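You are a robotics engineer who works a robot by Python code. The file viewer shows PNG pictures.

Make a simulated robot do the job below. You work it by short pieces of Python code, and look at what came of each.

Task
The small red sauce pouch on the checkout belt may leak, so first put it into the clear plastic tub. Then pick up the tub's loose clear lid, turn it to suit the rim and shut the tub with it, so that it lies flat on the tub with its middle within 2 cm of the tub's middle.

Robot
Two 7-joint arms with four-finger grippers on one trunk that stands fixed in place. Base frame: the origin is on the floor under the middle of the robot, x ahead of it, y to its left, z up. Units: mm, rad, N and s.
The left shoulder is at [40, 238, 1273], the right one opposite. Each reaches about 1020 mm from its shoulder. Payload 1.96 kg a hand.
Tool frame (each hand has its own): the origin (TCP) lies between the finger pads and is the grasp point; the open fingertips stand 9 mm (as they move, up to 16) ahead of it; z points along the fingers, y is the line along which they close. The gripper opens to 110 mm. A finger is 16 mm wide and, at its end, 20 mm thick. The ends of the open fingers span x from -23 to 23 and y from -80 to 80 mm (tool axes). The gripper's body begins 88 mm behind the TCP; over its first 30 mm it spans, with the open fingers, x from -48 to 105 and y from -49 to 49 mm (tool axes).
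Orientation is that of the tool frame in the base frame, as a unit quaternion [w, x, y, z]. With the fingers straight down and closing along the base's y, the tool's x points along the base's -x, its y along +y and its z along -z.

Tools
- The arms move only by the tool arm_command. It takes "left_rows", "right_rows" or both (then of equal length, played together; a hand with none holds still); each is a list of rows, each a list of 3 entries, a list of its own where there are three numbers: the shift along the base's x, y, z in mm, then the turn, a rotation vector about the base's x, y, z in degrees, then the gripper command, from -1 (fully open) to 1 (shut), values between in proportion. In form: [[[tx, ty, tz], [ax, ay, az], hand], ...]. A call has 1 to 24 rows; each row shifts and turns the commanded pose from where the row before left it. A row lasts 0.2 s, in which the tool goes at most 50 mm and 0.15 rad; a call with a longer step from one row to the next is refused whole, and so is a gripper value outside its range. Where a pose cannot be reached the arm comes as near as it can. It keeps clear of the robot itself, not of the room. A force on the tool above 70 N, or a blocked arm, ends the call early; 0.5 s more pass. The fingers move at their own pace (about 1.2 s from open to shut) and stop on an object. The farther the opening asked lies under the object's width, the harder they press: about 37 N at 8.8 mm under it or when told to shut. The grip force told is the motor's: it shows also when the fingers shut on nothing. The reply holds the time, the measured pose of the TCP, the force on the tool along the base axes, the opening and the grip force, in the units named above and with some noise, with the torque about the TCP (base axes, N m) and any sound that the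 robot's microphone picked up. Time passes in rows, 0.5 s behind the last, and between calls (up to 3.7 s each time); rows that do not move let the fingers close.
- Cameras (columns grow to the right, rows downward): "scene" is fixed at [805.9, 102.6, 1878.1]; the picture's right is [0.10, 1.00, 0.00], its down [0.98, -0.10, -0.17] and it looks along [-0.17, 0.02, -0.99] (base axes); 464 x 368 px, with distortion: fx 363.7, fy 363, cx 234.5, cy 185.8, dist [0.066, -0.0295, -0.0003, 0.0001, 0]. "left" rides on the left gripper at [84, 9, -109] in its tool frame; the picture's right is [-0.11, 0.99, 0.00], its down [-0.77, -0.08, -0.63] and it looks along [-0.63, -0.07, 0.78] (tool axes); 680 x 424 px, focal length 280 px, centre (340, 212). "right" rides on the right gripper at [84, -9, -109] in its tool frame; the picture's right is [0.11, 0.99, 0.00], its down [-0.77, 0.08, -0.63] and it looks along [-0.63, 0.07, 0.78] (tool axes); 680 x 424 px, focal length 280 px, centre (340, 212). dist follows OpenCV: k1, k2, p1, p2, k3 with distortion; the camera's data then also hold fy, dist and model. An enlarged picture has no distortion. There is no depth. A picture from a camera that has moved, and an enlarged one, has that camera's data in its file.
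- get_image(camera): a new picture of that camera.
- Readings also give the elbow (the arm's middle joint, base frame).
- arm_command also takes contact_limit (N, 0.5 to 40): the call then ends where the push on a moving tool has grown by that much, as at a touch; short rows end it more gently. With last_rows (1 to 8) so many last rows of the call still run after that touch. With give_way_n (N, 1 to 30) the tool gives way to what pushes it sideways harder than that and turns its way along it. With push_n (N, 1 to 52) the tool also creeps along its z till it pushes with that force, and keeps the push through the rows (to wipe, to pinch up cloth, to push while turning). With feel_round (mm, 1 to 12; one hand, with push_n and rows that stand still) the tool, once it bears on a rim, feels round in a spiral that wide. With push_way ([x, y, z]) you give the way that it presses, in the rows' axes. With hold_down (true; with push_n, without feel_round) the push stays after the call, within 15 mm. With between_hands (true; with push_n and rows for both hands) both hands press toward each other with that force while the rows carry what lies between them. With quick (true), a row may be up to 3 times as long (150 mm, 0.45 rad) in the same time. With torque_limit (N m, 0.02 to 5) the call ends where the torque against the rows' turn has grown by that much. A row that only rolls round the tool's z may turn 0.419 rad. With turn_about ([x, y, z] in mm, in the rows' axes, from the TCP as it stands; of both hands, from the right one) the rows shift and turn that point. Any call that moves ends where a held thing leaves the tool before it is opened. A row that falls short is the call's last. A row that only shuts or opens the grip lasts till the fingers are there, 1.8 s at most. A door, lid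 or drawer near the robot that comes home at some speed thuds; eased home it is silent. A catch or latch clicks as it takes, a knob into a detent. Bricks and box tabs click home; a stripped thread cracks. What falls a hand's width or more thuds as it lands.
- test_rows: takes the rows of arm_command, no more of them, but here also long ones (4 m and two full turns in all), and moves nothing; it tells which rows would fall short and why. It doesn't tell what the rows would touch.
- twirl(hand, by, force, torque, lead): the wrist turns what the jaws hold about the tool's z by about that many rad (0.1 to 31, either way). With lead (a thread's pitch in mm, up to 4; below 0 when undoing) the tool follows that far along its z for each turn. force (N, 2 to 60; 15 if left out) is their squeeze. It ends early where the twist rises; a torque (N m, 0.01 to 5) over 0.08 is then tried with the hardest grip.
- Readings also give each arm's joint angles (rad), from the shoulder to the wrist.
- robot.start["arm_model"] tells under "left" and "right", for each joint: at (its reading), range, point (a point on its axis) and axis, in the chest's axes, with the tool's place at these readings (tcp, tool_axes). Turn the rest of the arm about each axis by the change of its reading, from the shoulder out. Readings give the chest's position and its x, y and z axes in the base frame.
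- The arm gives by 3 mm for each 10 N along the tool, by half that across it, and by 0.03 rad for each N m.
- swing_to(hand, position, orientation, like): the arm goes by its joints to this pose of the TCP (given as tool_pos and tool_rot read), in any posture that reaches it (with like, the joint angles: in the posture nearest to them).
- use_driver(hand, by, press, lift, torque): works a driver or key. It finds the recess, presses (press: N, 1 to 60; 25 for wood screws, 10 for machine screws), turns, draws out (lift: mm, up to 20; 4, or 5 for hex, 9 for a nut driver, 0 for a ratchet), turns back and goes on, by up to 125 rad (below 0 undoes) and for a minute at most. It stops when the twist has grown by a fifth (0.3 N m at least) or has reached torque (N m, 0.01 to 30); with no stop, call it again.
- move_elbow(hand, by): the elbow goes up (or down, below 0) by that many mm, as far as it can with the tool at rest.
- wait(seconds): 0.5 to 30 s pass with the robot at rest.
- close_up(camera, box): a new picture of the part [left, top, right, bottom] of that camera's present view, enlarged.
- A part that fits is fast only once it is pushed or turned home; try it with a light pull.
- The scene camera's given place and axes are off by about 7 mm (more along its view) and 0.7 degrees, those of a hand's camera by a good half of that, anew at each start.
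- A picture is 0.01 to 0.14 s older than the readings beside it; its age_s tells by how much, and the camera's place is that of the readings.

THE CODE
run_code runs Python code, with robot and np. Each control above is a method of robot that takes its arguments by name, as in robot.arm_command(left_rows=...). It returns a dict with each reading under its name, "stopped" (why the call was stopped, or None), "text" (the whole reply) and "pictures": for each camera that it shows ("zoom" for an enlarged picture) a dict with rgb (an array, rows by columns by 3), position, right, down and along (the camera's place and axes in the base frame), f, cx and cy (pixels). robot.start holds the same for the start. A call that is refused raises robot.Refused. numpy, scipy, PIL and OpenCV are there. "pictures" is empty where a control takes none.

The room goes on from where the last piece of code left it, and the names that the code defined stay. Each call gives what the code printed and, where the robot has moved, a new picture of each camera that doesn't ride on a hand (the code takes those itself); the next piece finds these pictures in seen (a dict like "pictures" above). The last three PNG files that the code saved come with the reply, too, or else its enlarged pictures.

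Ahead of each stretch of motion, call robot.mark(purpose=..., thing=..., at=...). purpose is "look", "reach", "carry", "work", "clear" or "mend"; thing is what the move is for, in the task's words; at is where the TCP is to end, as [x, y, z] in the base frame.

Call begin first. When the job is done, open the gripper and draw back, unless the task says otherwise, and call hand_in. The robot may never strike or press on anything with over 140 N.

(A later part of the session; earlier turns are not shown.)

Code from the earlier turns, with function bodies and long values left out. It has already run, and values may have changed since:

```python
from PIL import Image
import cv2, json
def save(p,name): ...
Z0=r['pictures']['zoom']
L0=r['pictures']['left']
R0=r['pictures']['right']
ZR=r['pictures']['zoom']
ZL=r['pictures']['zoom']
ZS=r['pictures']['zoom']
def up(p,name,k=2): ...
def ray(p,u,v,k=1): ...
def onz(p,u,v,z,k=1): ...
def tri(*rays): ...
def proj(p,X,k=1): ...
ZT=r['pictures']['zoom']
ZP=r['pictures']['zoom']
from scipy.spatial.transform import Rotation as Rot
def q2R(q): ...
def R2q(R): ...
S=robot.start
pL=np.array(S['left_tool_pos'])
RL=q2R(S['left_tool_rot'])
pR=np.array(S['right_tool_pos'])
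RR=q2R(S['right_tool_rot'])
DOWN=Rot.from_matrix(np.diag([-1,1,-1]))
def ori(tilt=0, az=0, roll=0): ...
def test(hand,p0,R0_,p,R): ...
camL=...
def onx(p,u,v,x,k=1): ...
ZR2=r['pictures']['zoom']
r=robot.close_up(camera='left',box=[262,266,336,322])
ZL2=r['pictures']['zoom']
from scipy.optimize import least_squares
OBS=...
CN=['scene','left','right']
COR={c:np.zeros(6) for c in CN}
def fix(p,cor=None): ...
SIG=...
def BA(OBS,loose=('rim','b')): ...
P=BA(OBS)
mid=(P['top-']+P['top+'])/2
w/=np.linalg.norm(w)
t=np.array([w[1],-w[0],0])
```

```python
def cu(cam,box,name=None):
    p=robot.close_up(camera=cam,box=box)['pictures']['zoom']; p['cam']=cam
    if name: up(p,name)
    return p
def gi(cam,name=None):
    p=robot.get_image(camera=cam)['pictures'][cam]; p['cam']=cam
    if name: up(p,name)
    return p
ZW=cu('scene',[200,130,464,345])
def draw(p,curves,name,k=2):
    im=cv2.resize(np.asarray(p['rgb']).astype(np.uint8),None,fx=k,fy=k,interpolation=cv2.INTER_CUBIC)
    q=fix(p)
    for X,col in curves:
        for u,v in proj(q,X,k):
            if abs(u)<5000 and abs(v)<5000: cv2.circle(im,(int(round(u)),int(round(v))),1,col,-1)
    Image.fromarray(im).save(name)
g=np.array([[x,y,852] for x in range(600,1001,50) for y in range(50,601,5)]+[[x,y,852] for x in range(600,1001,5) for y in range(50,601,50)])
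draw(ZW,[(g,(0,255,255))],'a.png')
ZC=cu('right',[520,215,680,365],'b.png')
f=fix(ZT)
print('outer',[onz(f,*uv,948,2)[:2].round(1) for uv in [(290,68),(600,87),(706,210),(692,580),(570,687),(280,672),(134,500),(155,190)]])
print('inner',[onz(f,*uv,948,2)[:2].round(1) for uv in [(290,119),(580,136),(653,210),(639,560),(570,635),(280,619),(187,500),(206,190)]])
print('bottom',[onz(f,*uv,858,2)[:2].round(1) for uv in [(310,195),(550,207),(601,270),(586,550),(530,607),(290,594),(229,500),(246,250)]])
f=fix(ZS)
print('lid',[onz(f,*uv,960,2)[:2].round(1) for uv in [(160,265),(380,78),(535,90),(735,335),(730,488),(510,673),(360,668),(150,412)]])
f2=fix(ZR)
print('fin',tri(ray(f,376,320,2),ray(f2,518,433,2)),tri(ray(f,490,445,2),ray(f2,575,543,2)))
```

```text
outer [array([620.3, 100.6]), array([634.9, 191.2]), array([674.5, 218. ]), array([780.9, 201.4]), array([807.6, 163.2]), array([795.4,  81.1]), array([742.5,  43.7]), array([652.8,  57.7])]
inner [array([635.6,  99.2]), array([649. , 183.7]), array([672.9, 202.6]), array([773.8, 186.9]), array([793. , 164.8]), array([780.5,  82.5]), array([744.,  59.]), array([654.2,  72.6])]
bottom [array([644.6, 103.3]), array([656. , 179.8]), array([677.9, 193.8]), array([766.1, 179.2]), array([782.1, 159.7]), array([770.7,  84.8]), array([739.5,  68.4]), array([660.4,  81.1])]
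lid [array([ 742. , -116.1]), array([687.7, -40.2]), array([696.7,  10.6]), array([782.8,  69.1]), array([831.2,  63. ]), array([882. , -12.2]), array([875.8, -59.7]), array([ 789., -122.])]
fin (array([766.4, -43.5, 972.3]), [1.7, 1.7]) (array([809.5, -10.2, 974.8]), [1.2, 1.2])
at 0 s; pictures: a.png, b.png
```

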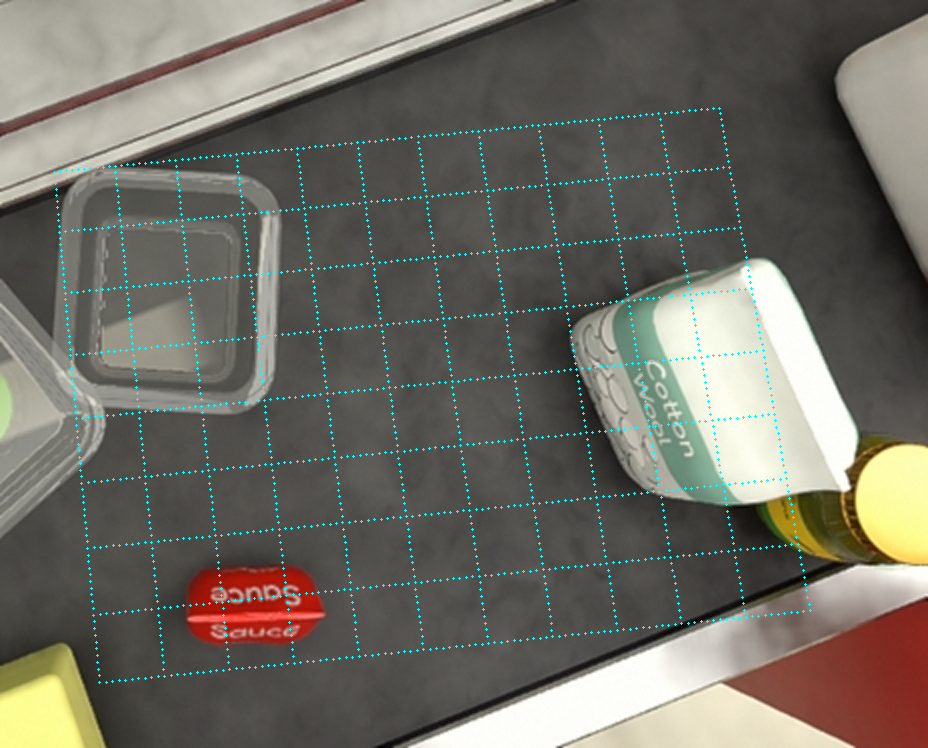

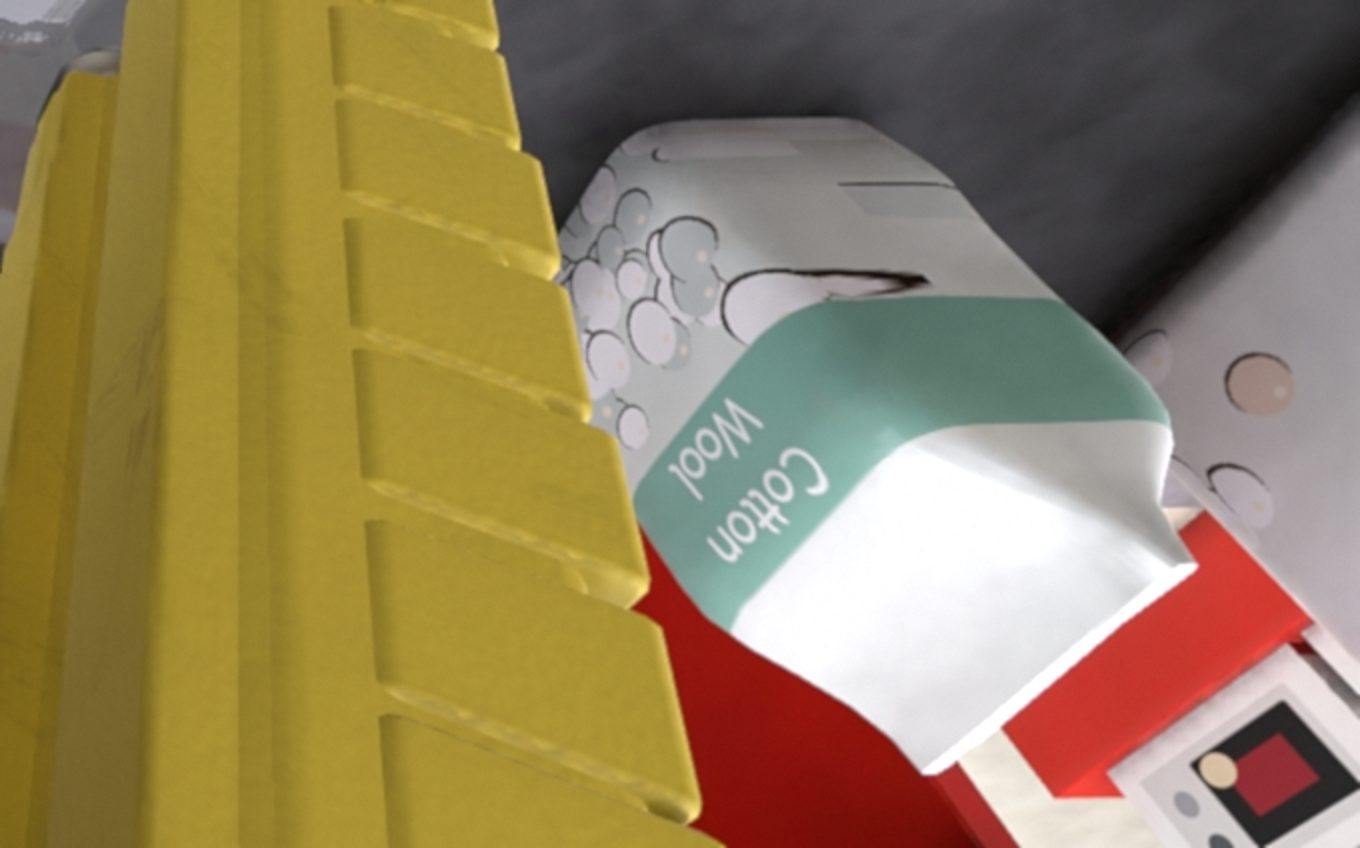

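```python
def testseq(hand,p0,R0_,seq):
    rows=[]
    for p,R in seq:
        p=np.array(p,float)
        rows.append([list(map(float,p-p0)),list(map(float,(R*R0_.inv()).as_rotvec(degrees=True))),-1]);p0,R0_=p,R
    return robot.test_rows(**{hand+'_rows':rows})['text']
Rg=ori(47,-3.7,180); a=Rg.apply([0,0,1]); pg=np.array([955,169.3,919.])
print((Rg*RL.inv()).as_rotvec(degrees=True),(Rg*RL.inv()).magnitude()/0.15)
for roll in (270,90):
    seq=[([700,210,1110],ori(24,0,94)),(pg-60*a,Rg),(pg+8*a,Rg),(pg+[-15,10,25],Rg),([880,300,950],Rg),([750,320,919],Rg),([730,320,980],Rg),([748,320,970],ori(0,-3.7,roll)),([748,320,885],ori(0,-3.7,roll)),([745,310,1010],ori(0,-3.7,roll)),([714,131,1010],ori(0,-8.8,roll)),([714,131,890],ori(0,-8.8,roll)),([714,131,1030],ori(0,-8.8,roll)),([786,-26,1020],ori(0,36,180)),([786,-26,972],ori(0,36,180))]
    print(roll,testseq('left',pL,RL,seq))
for roll in (0,180):
    seq=[([650,-90,1130],ori(0,0,20 if roll==0 else -70)),([786,-26,1020],ori(0,36,roll)),([786,-26,972],ori(0,36,roll)),([786,-26,1000],ori(0,36,roll)),([714,131,1000],ori(0,-8.8,roll)),([714,131,955],ori(0,-8.8,roll))]
    print('right',roll,testseq('right',pR,RR,seq))
```

```text
[-67.65921187  -2.42995436 155.34697764] 19.717451495436137
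270 left hand would fall short: row 14, 15 (row 14: the arm is stretched; short by 5.0 mm and 0.017 rad; no clear posture reaches the last pose from here; it does with the tool turned by [-0.087, -0.524, 0.0] rad about the base axes)
90 left hand would fall short: row 14, 15 (row 14: the arm is stretched; short by 4.0 mm and 0.052 rad; no clear posture reaches the last pose from here; it does with the tool turned by [-0.087, -0.524, 0.0] rad about the base axes)
right 0 right hand would fall short: row 2, 3, 4, 5 (row 2: joint 7 at its end (1 is at the shoulder); short by 171.0 mm and 0.262 rad; another posture of the arm reaches the last pose)
right 180 every row is in reach
at 0 s; pictures: scene
```

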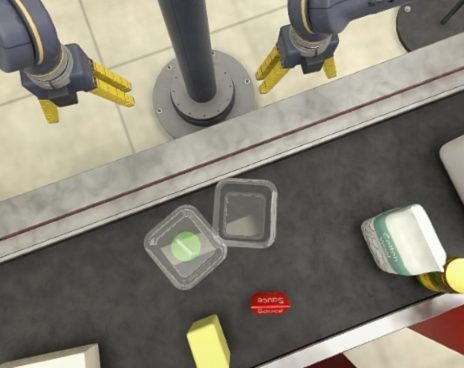

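```python
from scipy.special import comb
CMD={'left':[pL.copy(),RL,-1.0],'right':[pR.copy(),RR,-1.0]}
def bez(P,s):
    P=np.array(P,float);n=len(P)-1;s=np.asarray(s)[:,None]
    return sum(comb(n,i)*s**i*(1-s)**(n-i)*P[i] for i in range(n+1))
def gcmd(wd): return float(np.clip(1-2*wd/110,-1,1))
def plan(hand,ctrl,R1=None,g=None,n=None,rspan=(0,1),gspan=(0,0.01),vmax=45,start=None,ramp=0.2):
    p0,R0_,g0=start or CMD[hand]
    R1=R0_ if R1 is None else R1; g=g0 if g is None else g
    C=bez([p0]+list(ctrl),np.linspace(0,1,400)); Ls=np.r_[0,np.cumsum(np.linalg.norm(np.diff(C,axis=0),axis=1))]
    rv=(R1*R0_.inv()).as_rotvec()
    def ease(u,r):
        uu=np.linspace(0,1,500);v=np.minimum(1,np.minimum(uu,1-uu)/r+0.15);c=np.r_[0,np.cumsum(v[1:]+v[:-1])];return np.interp(u,uu,c/c[-1])
    for N in range(n or 2,80):
        u=np.arange(N+1)/N
        s=ease(u,ramp)*Ls[-1]; X=np.c_[[np.interp(s,Ls,C[:,i]) for i in range(3)]].T
        fr=ease(np.clip((u-rspan[0])/(rspan[1]-rspan[0]),0,1),0.1)
        if np.linalg.norm(np.diff(X,axis=0),axis=1).max()<=vmax and np.diff(fr).max()*np.linalg.norm(rv)<=0.148: break
    fg=np.clip((u-gspan[0])/(gspan[1]-gspan[0]),0,1)
    return [[X[i],Rot.from_rotvec(rv*fr[i])*R0_,g0+(g-g0)*fg[i]] for i in range(1,N+1)]
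def torows(hand,W):
    p0,R0_,_=CMD[hand];rows=[]
    for p,R,g in W:
        rows.append([[float(x) for x in p-p0],[float(x) for x in (R*R0_.inv()).as_rotvec(degrees=True)],float(g)]);p0,R0_=p,R
    return rows
def show(r,hand):
    print('t',r['t'],'stopped',r['stopped'],{k[len(hand)+1:]:v for k,v in r.items() if k.startswith(hand)})
    for l in r['text'].split('\n'):
        if not l.startswith(('left_','right_','t:','chest')): print('  |',l)
def run(hand,W,**kw):
    global last
    r=robot.arm_command(**{hand+'_rows':torows(hand,W)},**kw); last=r
    if r['stopped']: CMD[hand]=[np.array(r[hand+'_tool_pos']),q2R(r[hand+'_tool_rot']),W[-1][2]]
    else: CMD[hand]=list(W[-1])
    show(r,hand); return r
def boxpts(x,y,z,d=8):
    return np.array(np.meshgrid(*[np.linspace(a,b,max(2,int(abs(b-a)/d)+1)) for a,b in (x,y,z)])).reshape(3,-1).T
def grip_pts(wd):
    F=[]
    for s in np.linspace(0,1,14):
        z=-88+s*100
        for sg in(-1,1):
            for y in (24+(wd/2+2-24)*s,50+(wd/2+25-50)*s):
                for x in(-23,-7,7,23):F.append([x,sg*y,z])
    return np.r_[F,boxpts((-48,48),(-50,50),(-230,-88)),boxpts((48,105),(-20,35),(-135,-88))]
OB={'tub':([714,131,900],[88,81,48],-8.8),'lid':([786,-26,962],[89,82,16],36),'bag':([815,520,960],[85,60,110],15),'belt':([800,0,800],[600,900,52],0),'yellow':([1010,10,900],[60,35,80],10)}
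def clear(W):
    out={}
    for n,(c,h,az) in OB.items():
        m=1e9
        for p,R,g in W:
            X=Rot.from_euler('z',-az,degrees=True).apply(R.apply(grip_pts((1-g)*55))+p-np.array(c));q=np.abs(X)-h
            m=min(m,(np.linalg.norm(np.maximum(q,0),axis=1)+np.minimum(q.max(1),0)).min())
        out[n]=round(float(m))
    return out
pre=pg-55*a
W=plan('left',[[640,215,1160],pre-130*a+[0,0,20],pre],Rg,rspan=(0,0.93))
print(len(W),clear(W),robot.test_rows(left_rows=torows('left',W))['text'])
```

```text
24 {'tub': 34, 'lid': 21, 'bag': 162, 'belt': 80, 'yellow': 57} every row is in reach
at 0 s; pictures: scene
```

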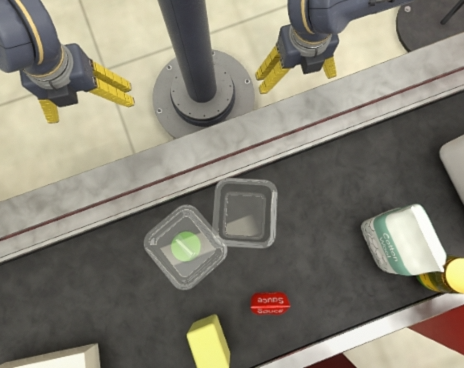

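```python
robot.mark(purpose='reach',thing='small red sauce pouch',at=[float(x) for x in pg])
r=run('left',W)
L1=gi('left','l1.png')
print({k:v for k,v in L1.items() if k!='rgb'})
print(proj(fix(L1),[P['top-'],P['top+']],2))
```

```text
t 5.2 stopped None {'tool_pos': [913.9, 171.8, 956.7], 'tool_rot': [0.012, 0.917, -0.029, 0.398], 'wrist_force': [0.5, -0.6, 0.2], 'ft_torque': [-0.03, -0.03, -0.01], 'gripper_width': 110.1, 'grasp_force': 0.1, 'joint angles': [1.23, 0.326, -1.283, 0.967, -2.721, 0.998, 0.482], 'elbow': [447.9, 350.3, 1137.0], "joints allow a turn about the tool's z of": [4.189, -2.618]}
  | left joints allow a turn about the tool's z of: [4.189, -2.618]
{'position': array([ 890.4,  165. , 1092.4]), 'right': array([-0.1353, -0.9877, -0.0793]), 'down': array([-0.9802,  0.1451, -0.1348]), 'along': array([ 0.1445,  0.0595, -0.9877]), 'f': 280.4, 'cx': 340.0, 'cy': 212.0, 'age_s': 0.03, 'cam': 'left'}
[[844.09408648 283.62942347]
 [520.47146326 315.80042262]]
at 6 s; pictures: scene, l1.png
```

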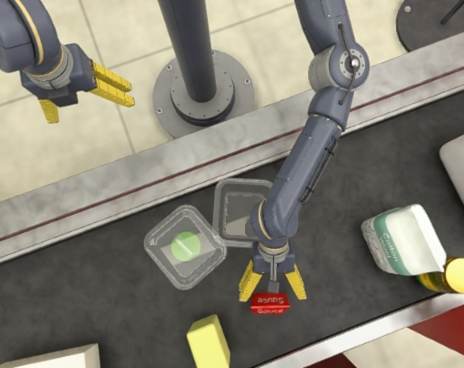

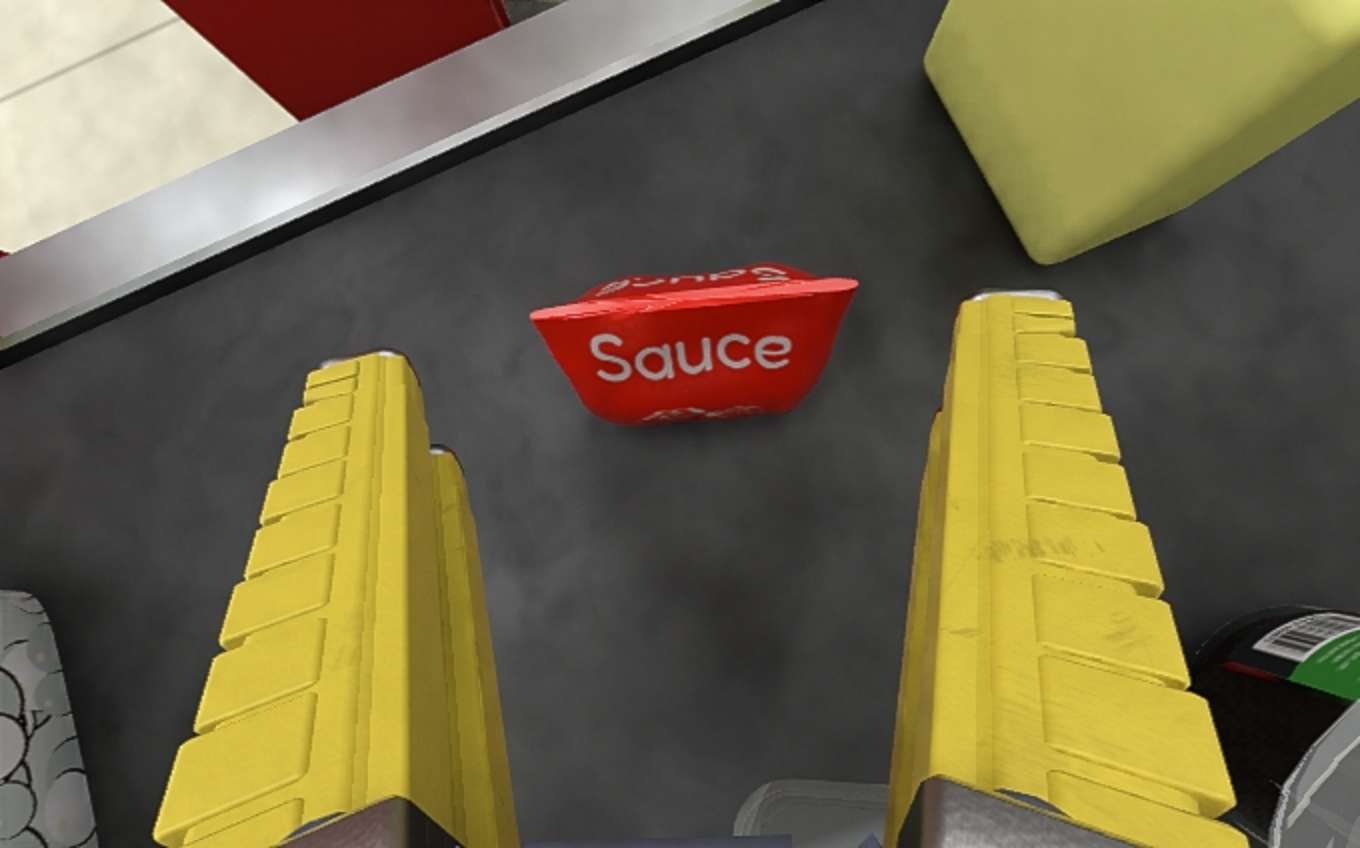

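```python
ZL3=cu('left',[255,115,440,230],'a.png')
ZS3=cu('scene',[225,245,320,322],'b.png')
ZF=cu('left',[140,120,560,260],'c.png')
```

```text
at 7 s; pictures: a.png, b.png, c.png
```

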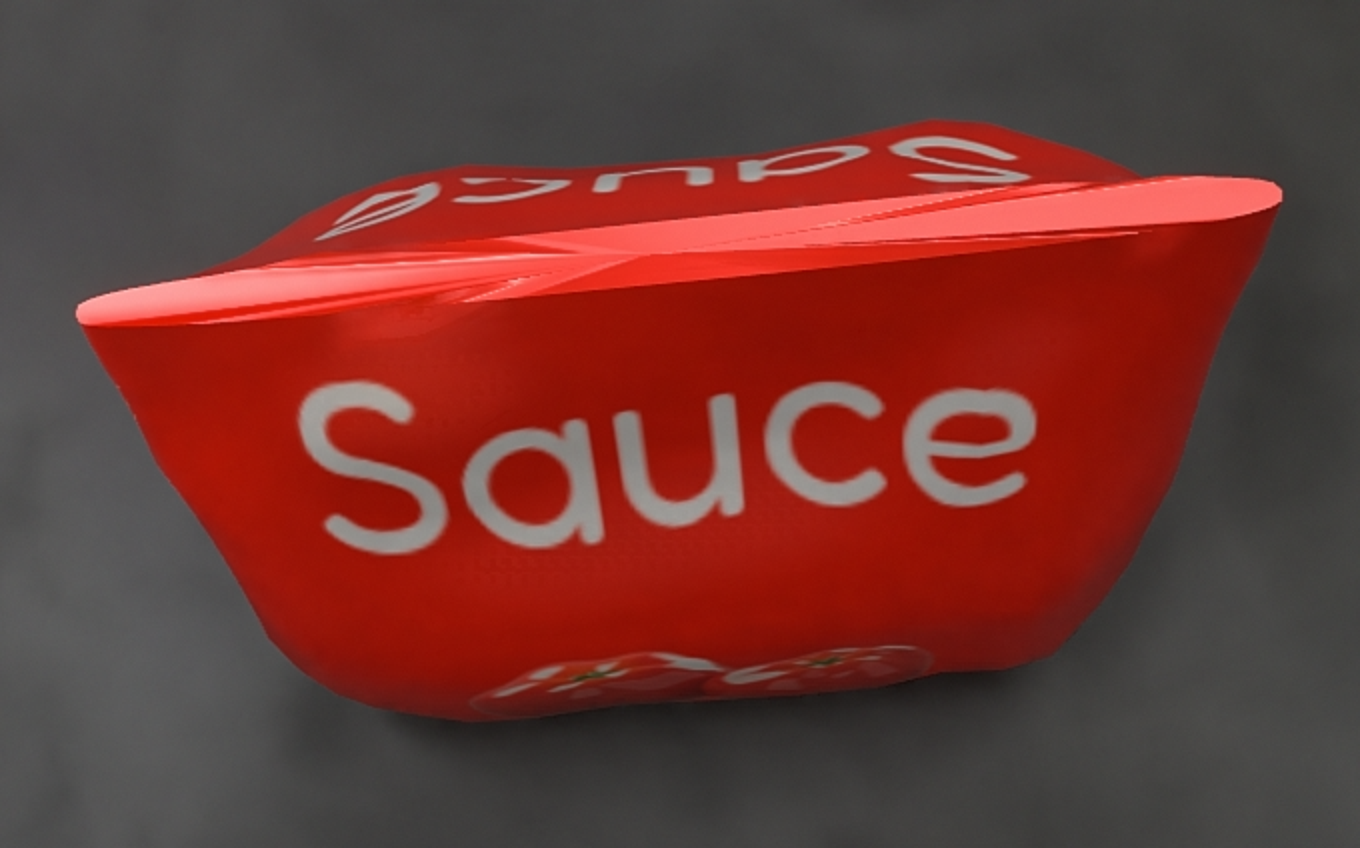

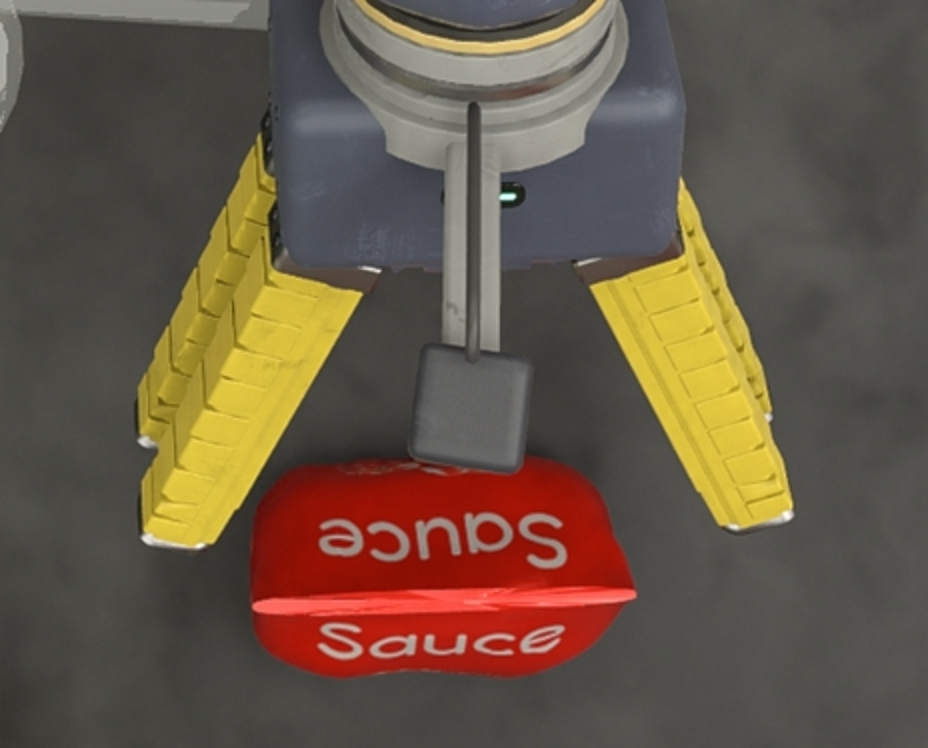

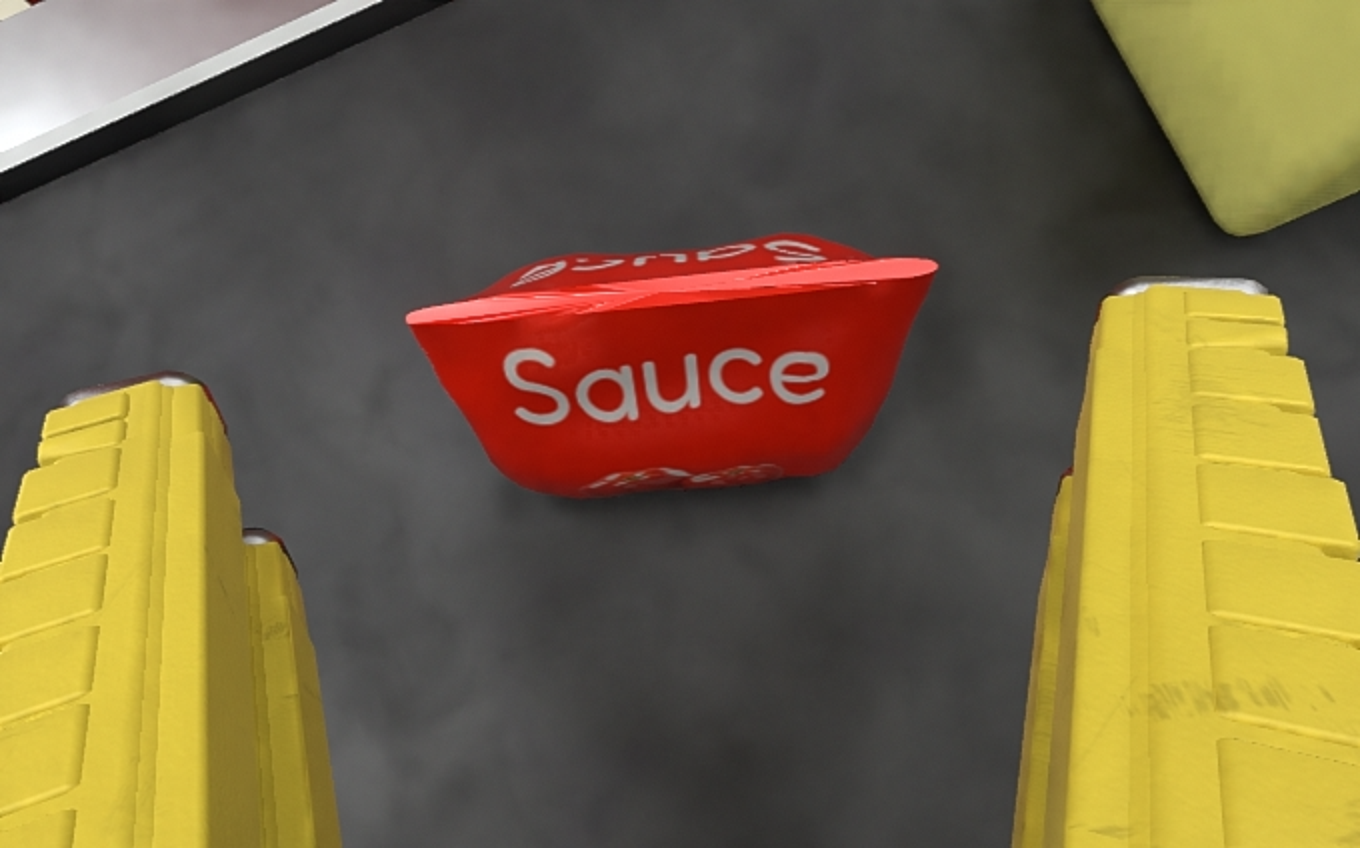

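```python
for n,uv in {'top-':(1282,194),'top+':(77,314),'u1':(722,397),'u2':(625,413),'a1':(593,541),'S1':(329,522),'S2':(410,417),'e':(1022,478),'t1':(823,662),'t2':(587,676)}.items(): OBS[n].append((ZL3,*uv))
P=BA(OBS)
mid=(P['top-']+P['top+'])/2; w=P['top+']-P['top-']; print(np.linalg.norm(w)); w[2]=0; w/=np.linalg.norm(w); t=np.array([w[1],-w[0],0])
print(mid,np.degrees(np.arctan2(t[1],t[0])))
pc=np.array(last['left_tool_pos']);Rc=q2R(last['left_tool_rot'])
def intool(p,pc,Rc):
    q=dict(fix(p)); q['position']=Rc.inv().apply(q['position']-pc)
    for k in('right','down','along'): q[k]=Rc.inv().apply(q[k])
    return q
print('pouch corners in tool',Rc.inv().apply(np.array([P['top-'],P['top+']])-pc))
c=intool(ZF,pc,Rc); print([onx(c,u,v,23,2) for u,v in[(172,386),(1150,289),(198,430),(1098,337),(48,412),(1281,297)]])
c=intool(L1,pc,Rc); print([onx(c,u,v,23,2) for u,v in[(403,797),(930,778)]])
c=intool(ZS3,pc,Rc); print([onx(c,u,v,23,2) for u,v in[(212,541),(718,524),(242,503),(693,485),(362,292),(590,284),(143,535),(792,508)]])
```

```text
cost 41.05146824361347
scene [-5.89 -2.09  4.45  0.22 -0.24 -0.  ]
left [-0.96 -0.    1.8  -0.05  0.01 -0.01]
right [ 0.11  0.62 -1.58 -0.13  0.05 -0.05]
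top- [947.5 119.1 930.8]
top+ [954.  216.8 929.6]
u1 [941.8 164.7 918.7]
u2 [941.9 172.8 918.6]
a1 [933.6 177.7 907. ]
S1 [938.5 201.2 910.4]
S2 [943.9 191.7 920.5]
e [932.7 139.8 908.7]
t1 [922.6 157.4 883.3]
t2 [924.2 181.6 889.5]
t1b [922.7 158.2 864.8]
cap [784.7 -26.7 957.3]
rim1 [648.1 210.1 952.2]
rim2 [802.1 188.2 948.8]
b1 [667.6 183.  856.4]
b2 [652.6  91.2 858.6]
97.97671771962786
[950.74355823 167.95654511 930.20928289] -3.8423403605483
pouch corners in tool [[  6.23518332  50.5375932   44.55332348]
 [  5.62620226 -47.43052773  45.69946463]]
[array([ 23. , -64.9,  -2.3]), array([23. , 65. , -1.4]), array([ 23. , -56.5, -14.1]), array([ 23. ,  54.6, -11.8]), array([ 23. , -80.7,  -6.1]), array([23. , 78.4, -6.5])]
[array([ 23. , -26.5, -88.5]), array([ 23. ,  23.5, -88.7])]
[array([23. , 60.8, -1.6]), array([ 23. , -62.2,  -1.4]), array([ 23. ,  53.4, -15. ]), array([ 23. , -55.2, -15.8]), array([ 23. ,  25.4, -86. ]), array([ 23. , -27. , -86.1]), array([23. , 77.5, -4.7]), array([ 23. , -79.8,  -6.3])]
at 7 s; pictures: none, as the robot has not moved
```

```python
top=np.array([950.7,167.1,930.0])
pg=top-Rg.apply([3,0,-15])+[0.5,0,0]
W=plan('left',[pg],vmax=20,ramp=0.4)
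W+= [[pg,Rg,-1.0],[pg,Rg,gcmd(93)]]
print(pg,len(W),clear(W)); tt=robot.test_rows(left_rows=torows('left',W))['text']; print(tt)
if 'every' in tt:
    robot.mark(purpose='reach',thing='small red sauce pouch',at=[float(x) for x in pg])
    r=run('left',W)
    L2=gi('left','l1.png'); ZS4=cu('scene',[225,255,320,332],'b.png')
```

```text
[960.10570877 166.52409365 917.57596349] 7 {'tub': 30, 'lid': 34, 'bag': 207, 'belt': 41, 'yellow': 44}
every row is in reach
t 9.1 stopped None {'tool_pos': [960.5, 166.8, 917.2], 'tool_rot': [0.012, 0.917, -0.03, 0.397], 'wrist_force': [-0.3, -0.5, 0.7], 'mean force': [-0.07, 0.21, -0.12], 'ft_torque': [0.03, -0.01, -0.01], 'gripper_width': 93.9, 'grasp_force': 3.1, 'joint angles': [1.255, 0.103, -1.267, 0.436, -2.456, 0.721, 0.253], 'elbow': [465.9, 254.9, 1147.2], "joints allow a turn about the tool's z of": [3.316, -2.793]}
  | left joints allow a turn about the tool's z of: [3.316, -2.793]
at 10 s; pictures: scene, l1.png, b.png
```

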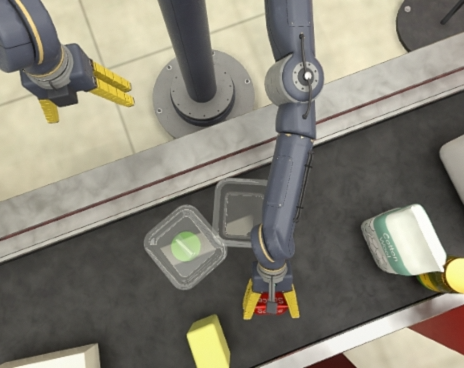

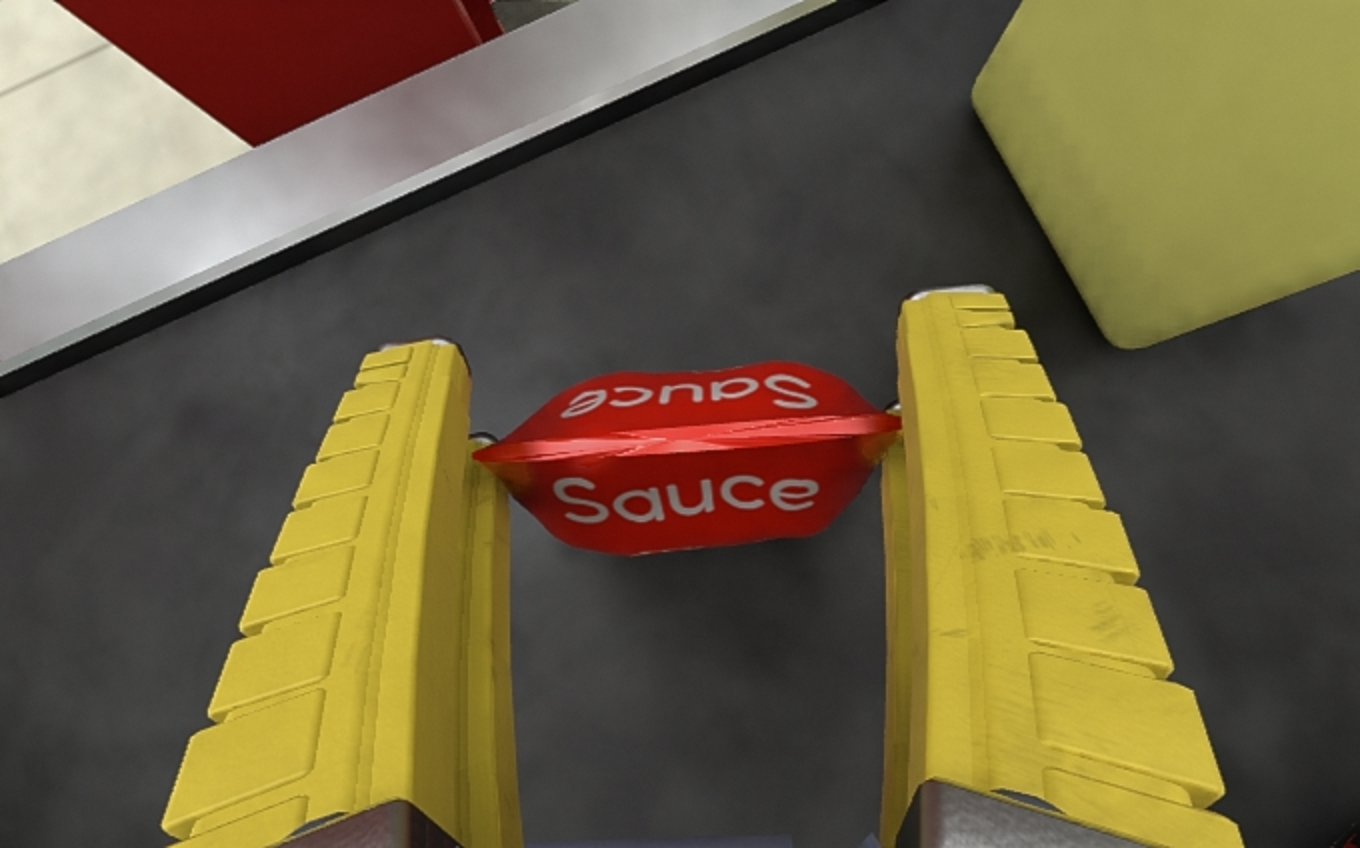

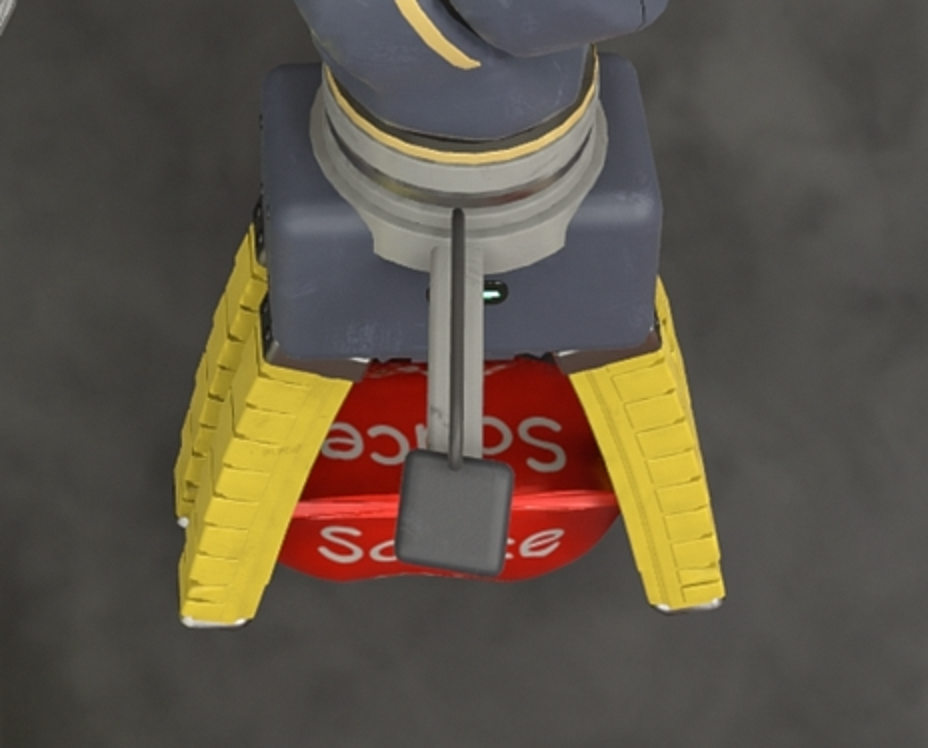

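```python
r=run('left',[[pg,Rg,gcmd(87)]])
L3=gi('left','l1.png')
Rs=ori(47,-8.8,180); ps=np.array([765,316,pg[2]])
W=plan('left',[pg+[-3,0,45],[950,300,945],[900,312,940],ps+[15,-2,32],ps+[0,0,7]],Rs,vmax=28,ramp=0.3)
print(len(W),clear(W),robot.test_rows(left_rows=torows('left',W))['text']); print(np.array([x[0] for x in W]).round())
```

```text
t 11.8 stopped None {'tool_pos': [960.5, 166.7, 917.6], 'tool_rot': [0.012, 0.917, -0.031, 0.397], 'wrist_force': [2.6, -0.3, 0.4], 'mean force': [0.4, 0.25, 0.58], 'ft_torque': [0.06, -0.02, -0.02], 'gripper_width': 89.5, 'grasp_force': 7.9, 'joint angles': [1.255, 0.103, -1.269, 0.438, -2.457, 0.723, 0.255], 'elbow': [464.1, 254.1, 1143.9], "joints allow a turn about the tool's z of": [3.316, -2.793]}
  | left joints allow a turn about the tool's z of: [3.316, -2.793]
14 {'tub': 32, 'lid': 37, 'bag': 57, 'belt': 48, 'yellow': 57} every row is in reach
[[960. 168. 925.]
 [958. 177. 934.]
 [954. 195. 941.]
 [947. 219. 945.]
 [936. 243. 946.]
 [921. 265. 946.]
 [901. 283. 945.]
 [878. 296. 944.]
 [853. 305. 943.]
 [827. 310. 941.]
 [802. 313. 938.]
 [783. 315. 934.]
 [770. 316. 929.]
 [765. 316. 925.]]
at 12 s; pictures: scene, l1.png
```

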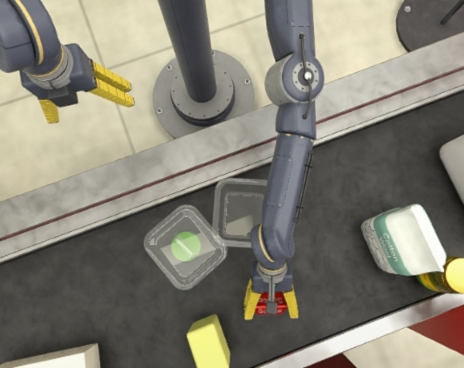

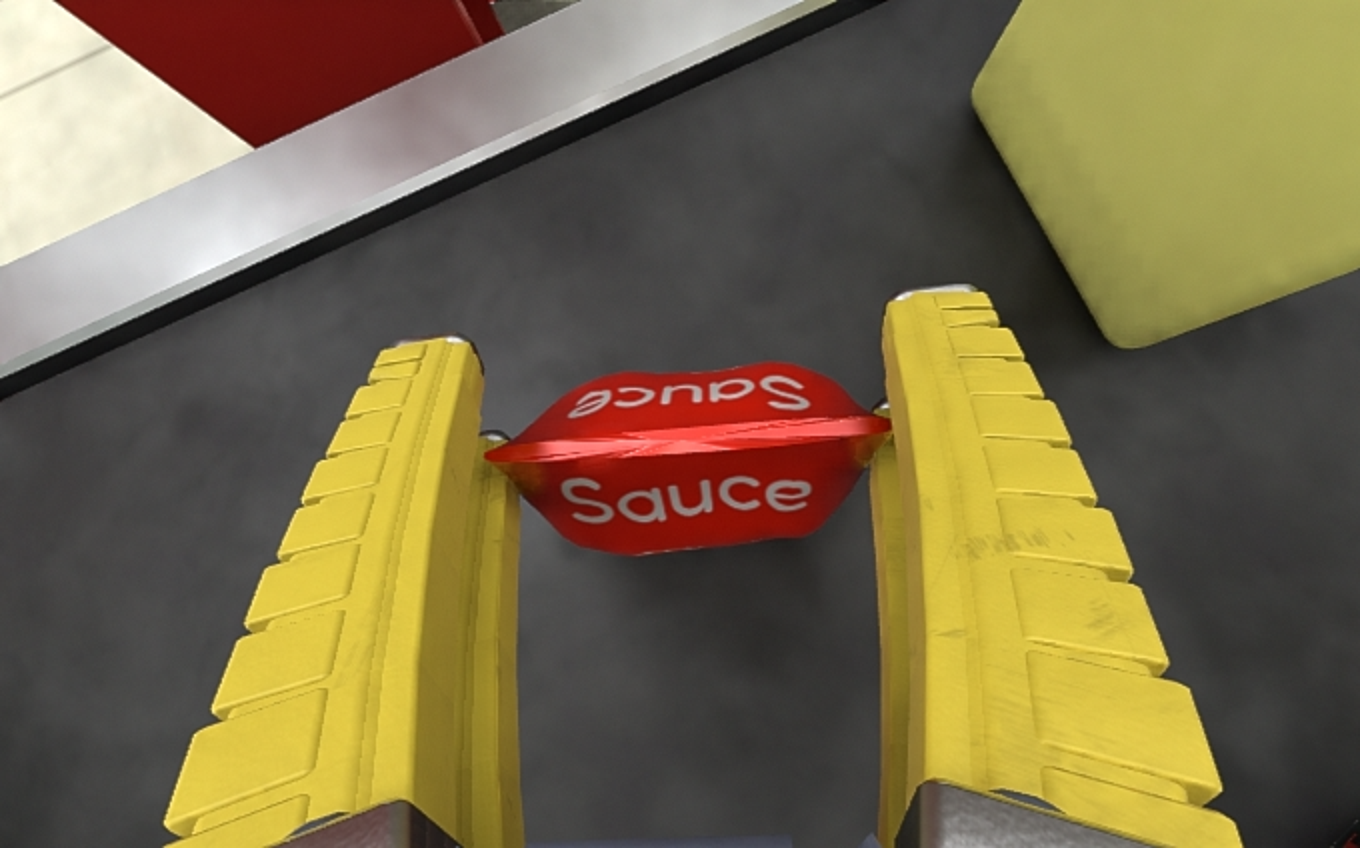

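```python
robot.mark(purpose='carry',thing='small red sauce pouch',at=[float(x) for x in ps])
r=run('left',W)
L4=gi('left','l1.png')
ZR4=cu('right',[440,170,600,320],'b.png')
```

```text
t 14.6 stopped stopped in row 10 (left hand): the held thing left the tool; the commanded pose is now the measured one {'tool_pos': [851.1, 305.2, 942.6], 'tool_rot': [0.023, 0.916, -0.055, 0.398], 'wrist_force': [0.1, 0.1, -0.8], 'ft_torque': [0.03, 0.01, 0.03], 'gripper_width': 87.4, 'grasp_force': 1.5, 'joint angles': [1.164, 0.661, -1.297, 1.269, -2.592, 0.915, 0.428], 'elbow': [382.1, 486.2, 1138.2], "joints allow a turn about the tool's z of": [4.712, -2.967]}
  | left joints allow a turn about the tool's z of: [4.712, -2.967]
  | stopped in row 10 (left hand): the held thing left the tool; the commanded pose is now the measured one
at 15 s; pictures: scene, l1.png, b.png
```

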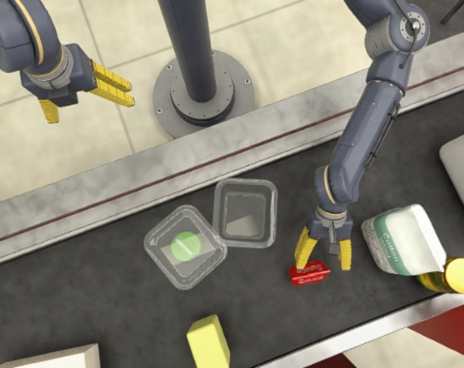

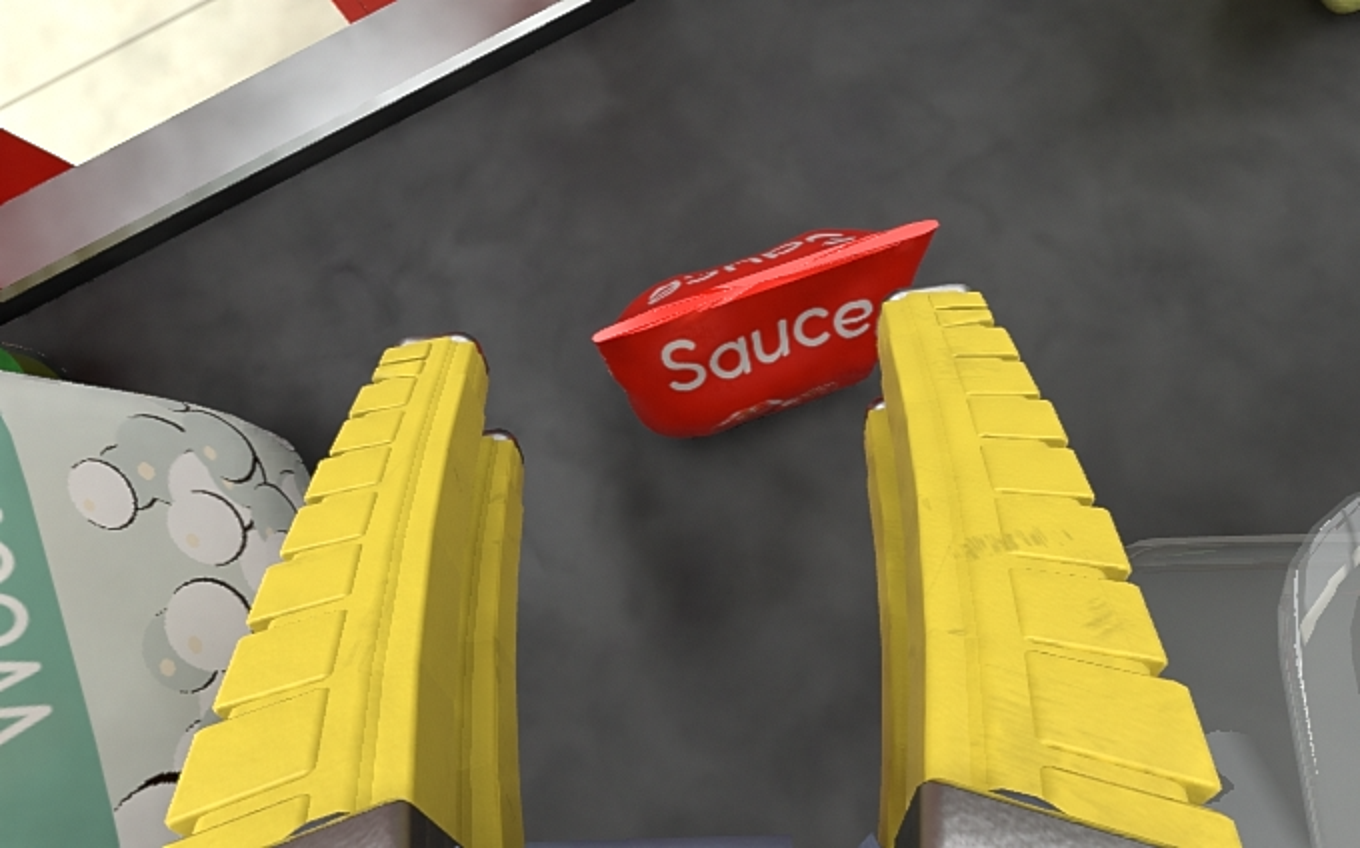

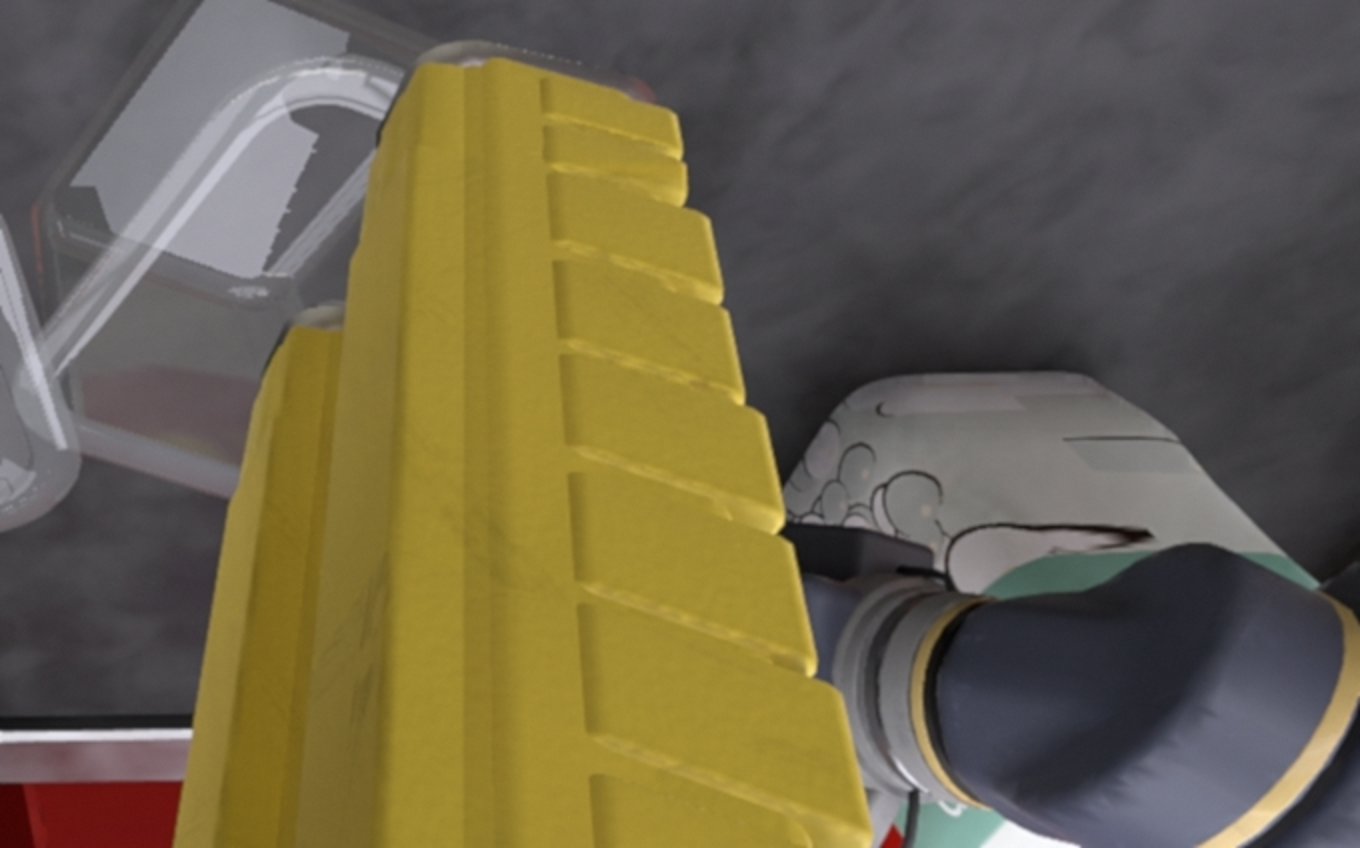

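```python
ZL5=cu('left',[285,100,480,228],'a.png')
ZS5=cu('scene',[272,232,362,302],'b.png')
f=fix(L4)
for z in (926,928,930,932):
    A,B=onz(f,939,223,z,2),onz(f,593,340,z,2); print(A.round(1),B.round(1),np.linalg.norm(A-B).round(1),((A+B)/2).round(1),np.degrees(np.arctan2(-(B-A)[0],(B-A)[1])).round(1))
```

```text
[890.1 228.4 926. ] [878.2 328.7 926. ] 101.0 [884.2 278.5 926. ] 6.8
[889.3 229.3 928. ] [877.6 328.3 928. ] 99.7 [883.4 278.8 928. ] 6.8
[888.5 230.3 930. ] [876.9 328.  930. ] 98.4 [882.7 279.1 930. ] 6.8
[887.6 231.3 932. ] [876.2 327.6 932. ] 97.0 [881.9 279.4 932. ] 6.8
at 15 s; pictures: a.png, b.png
```

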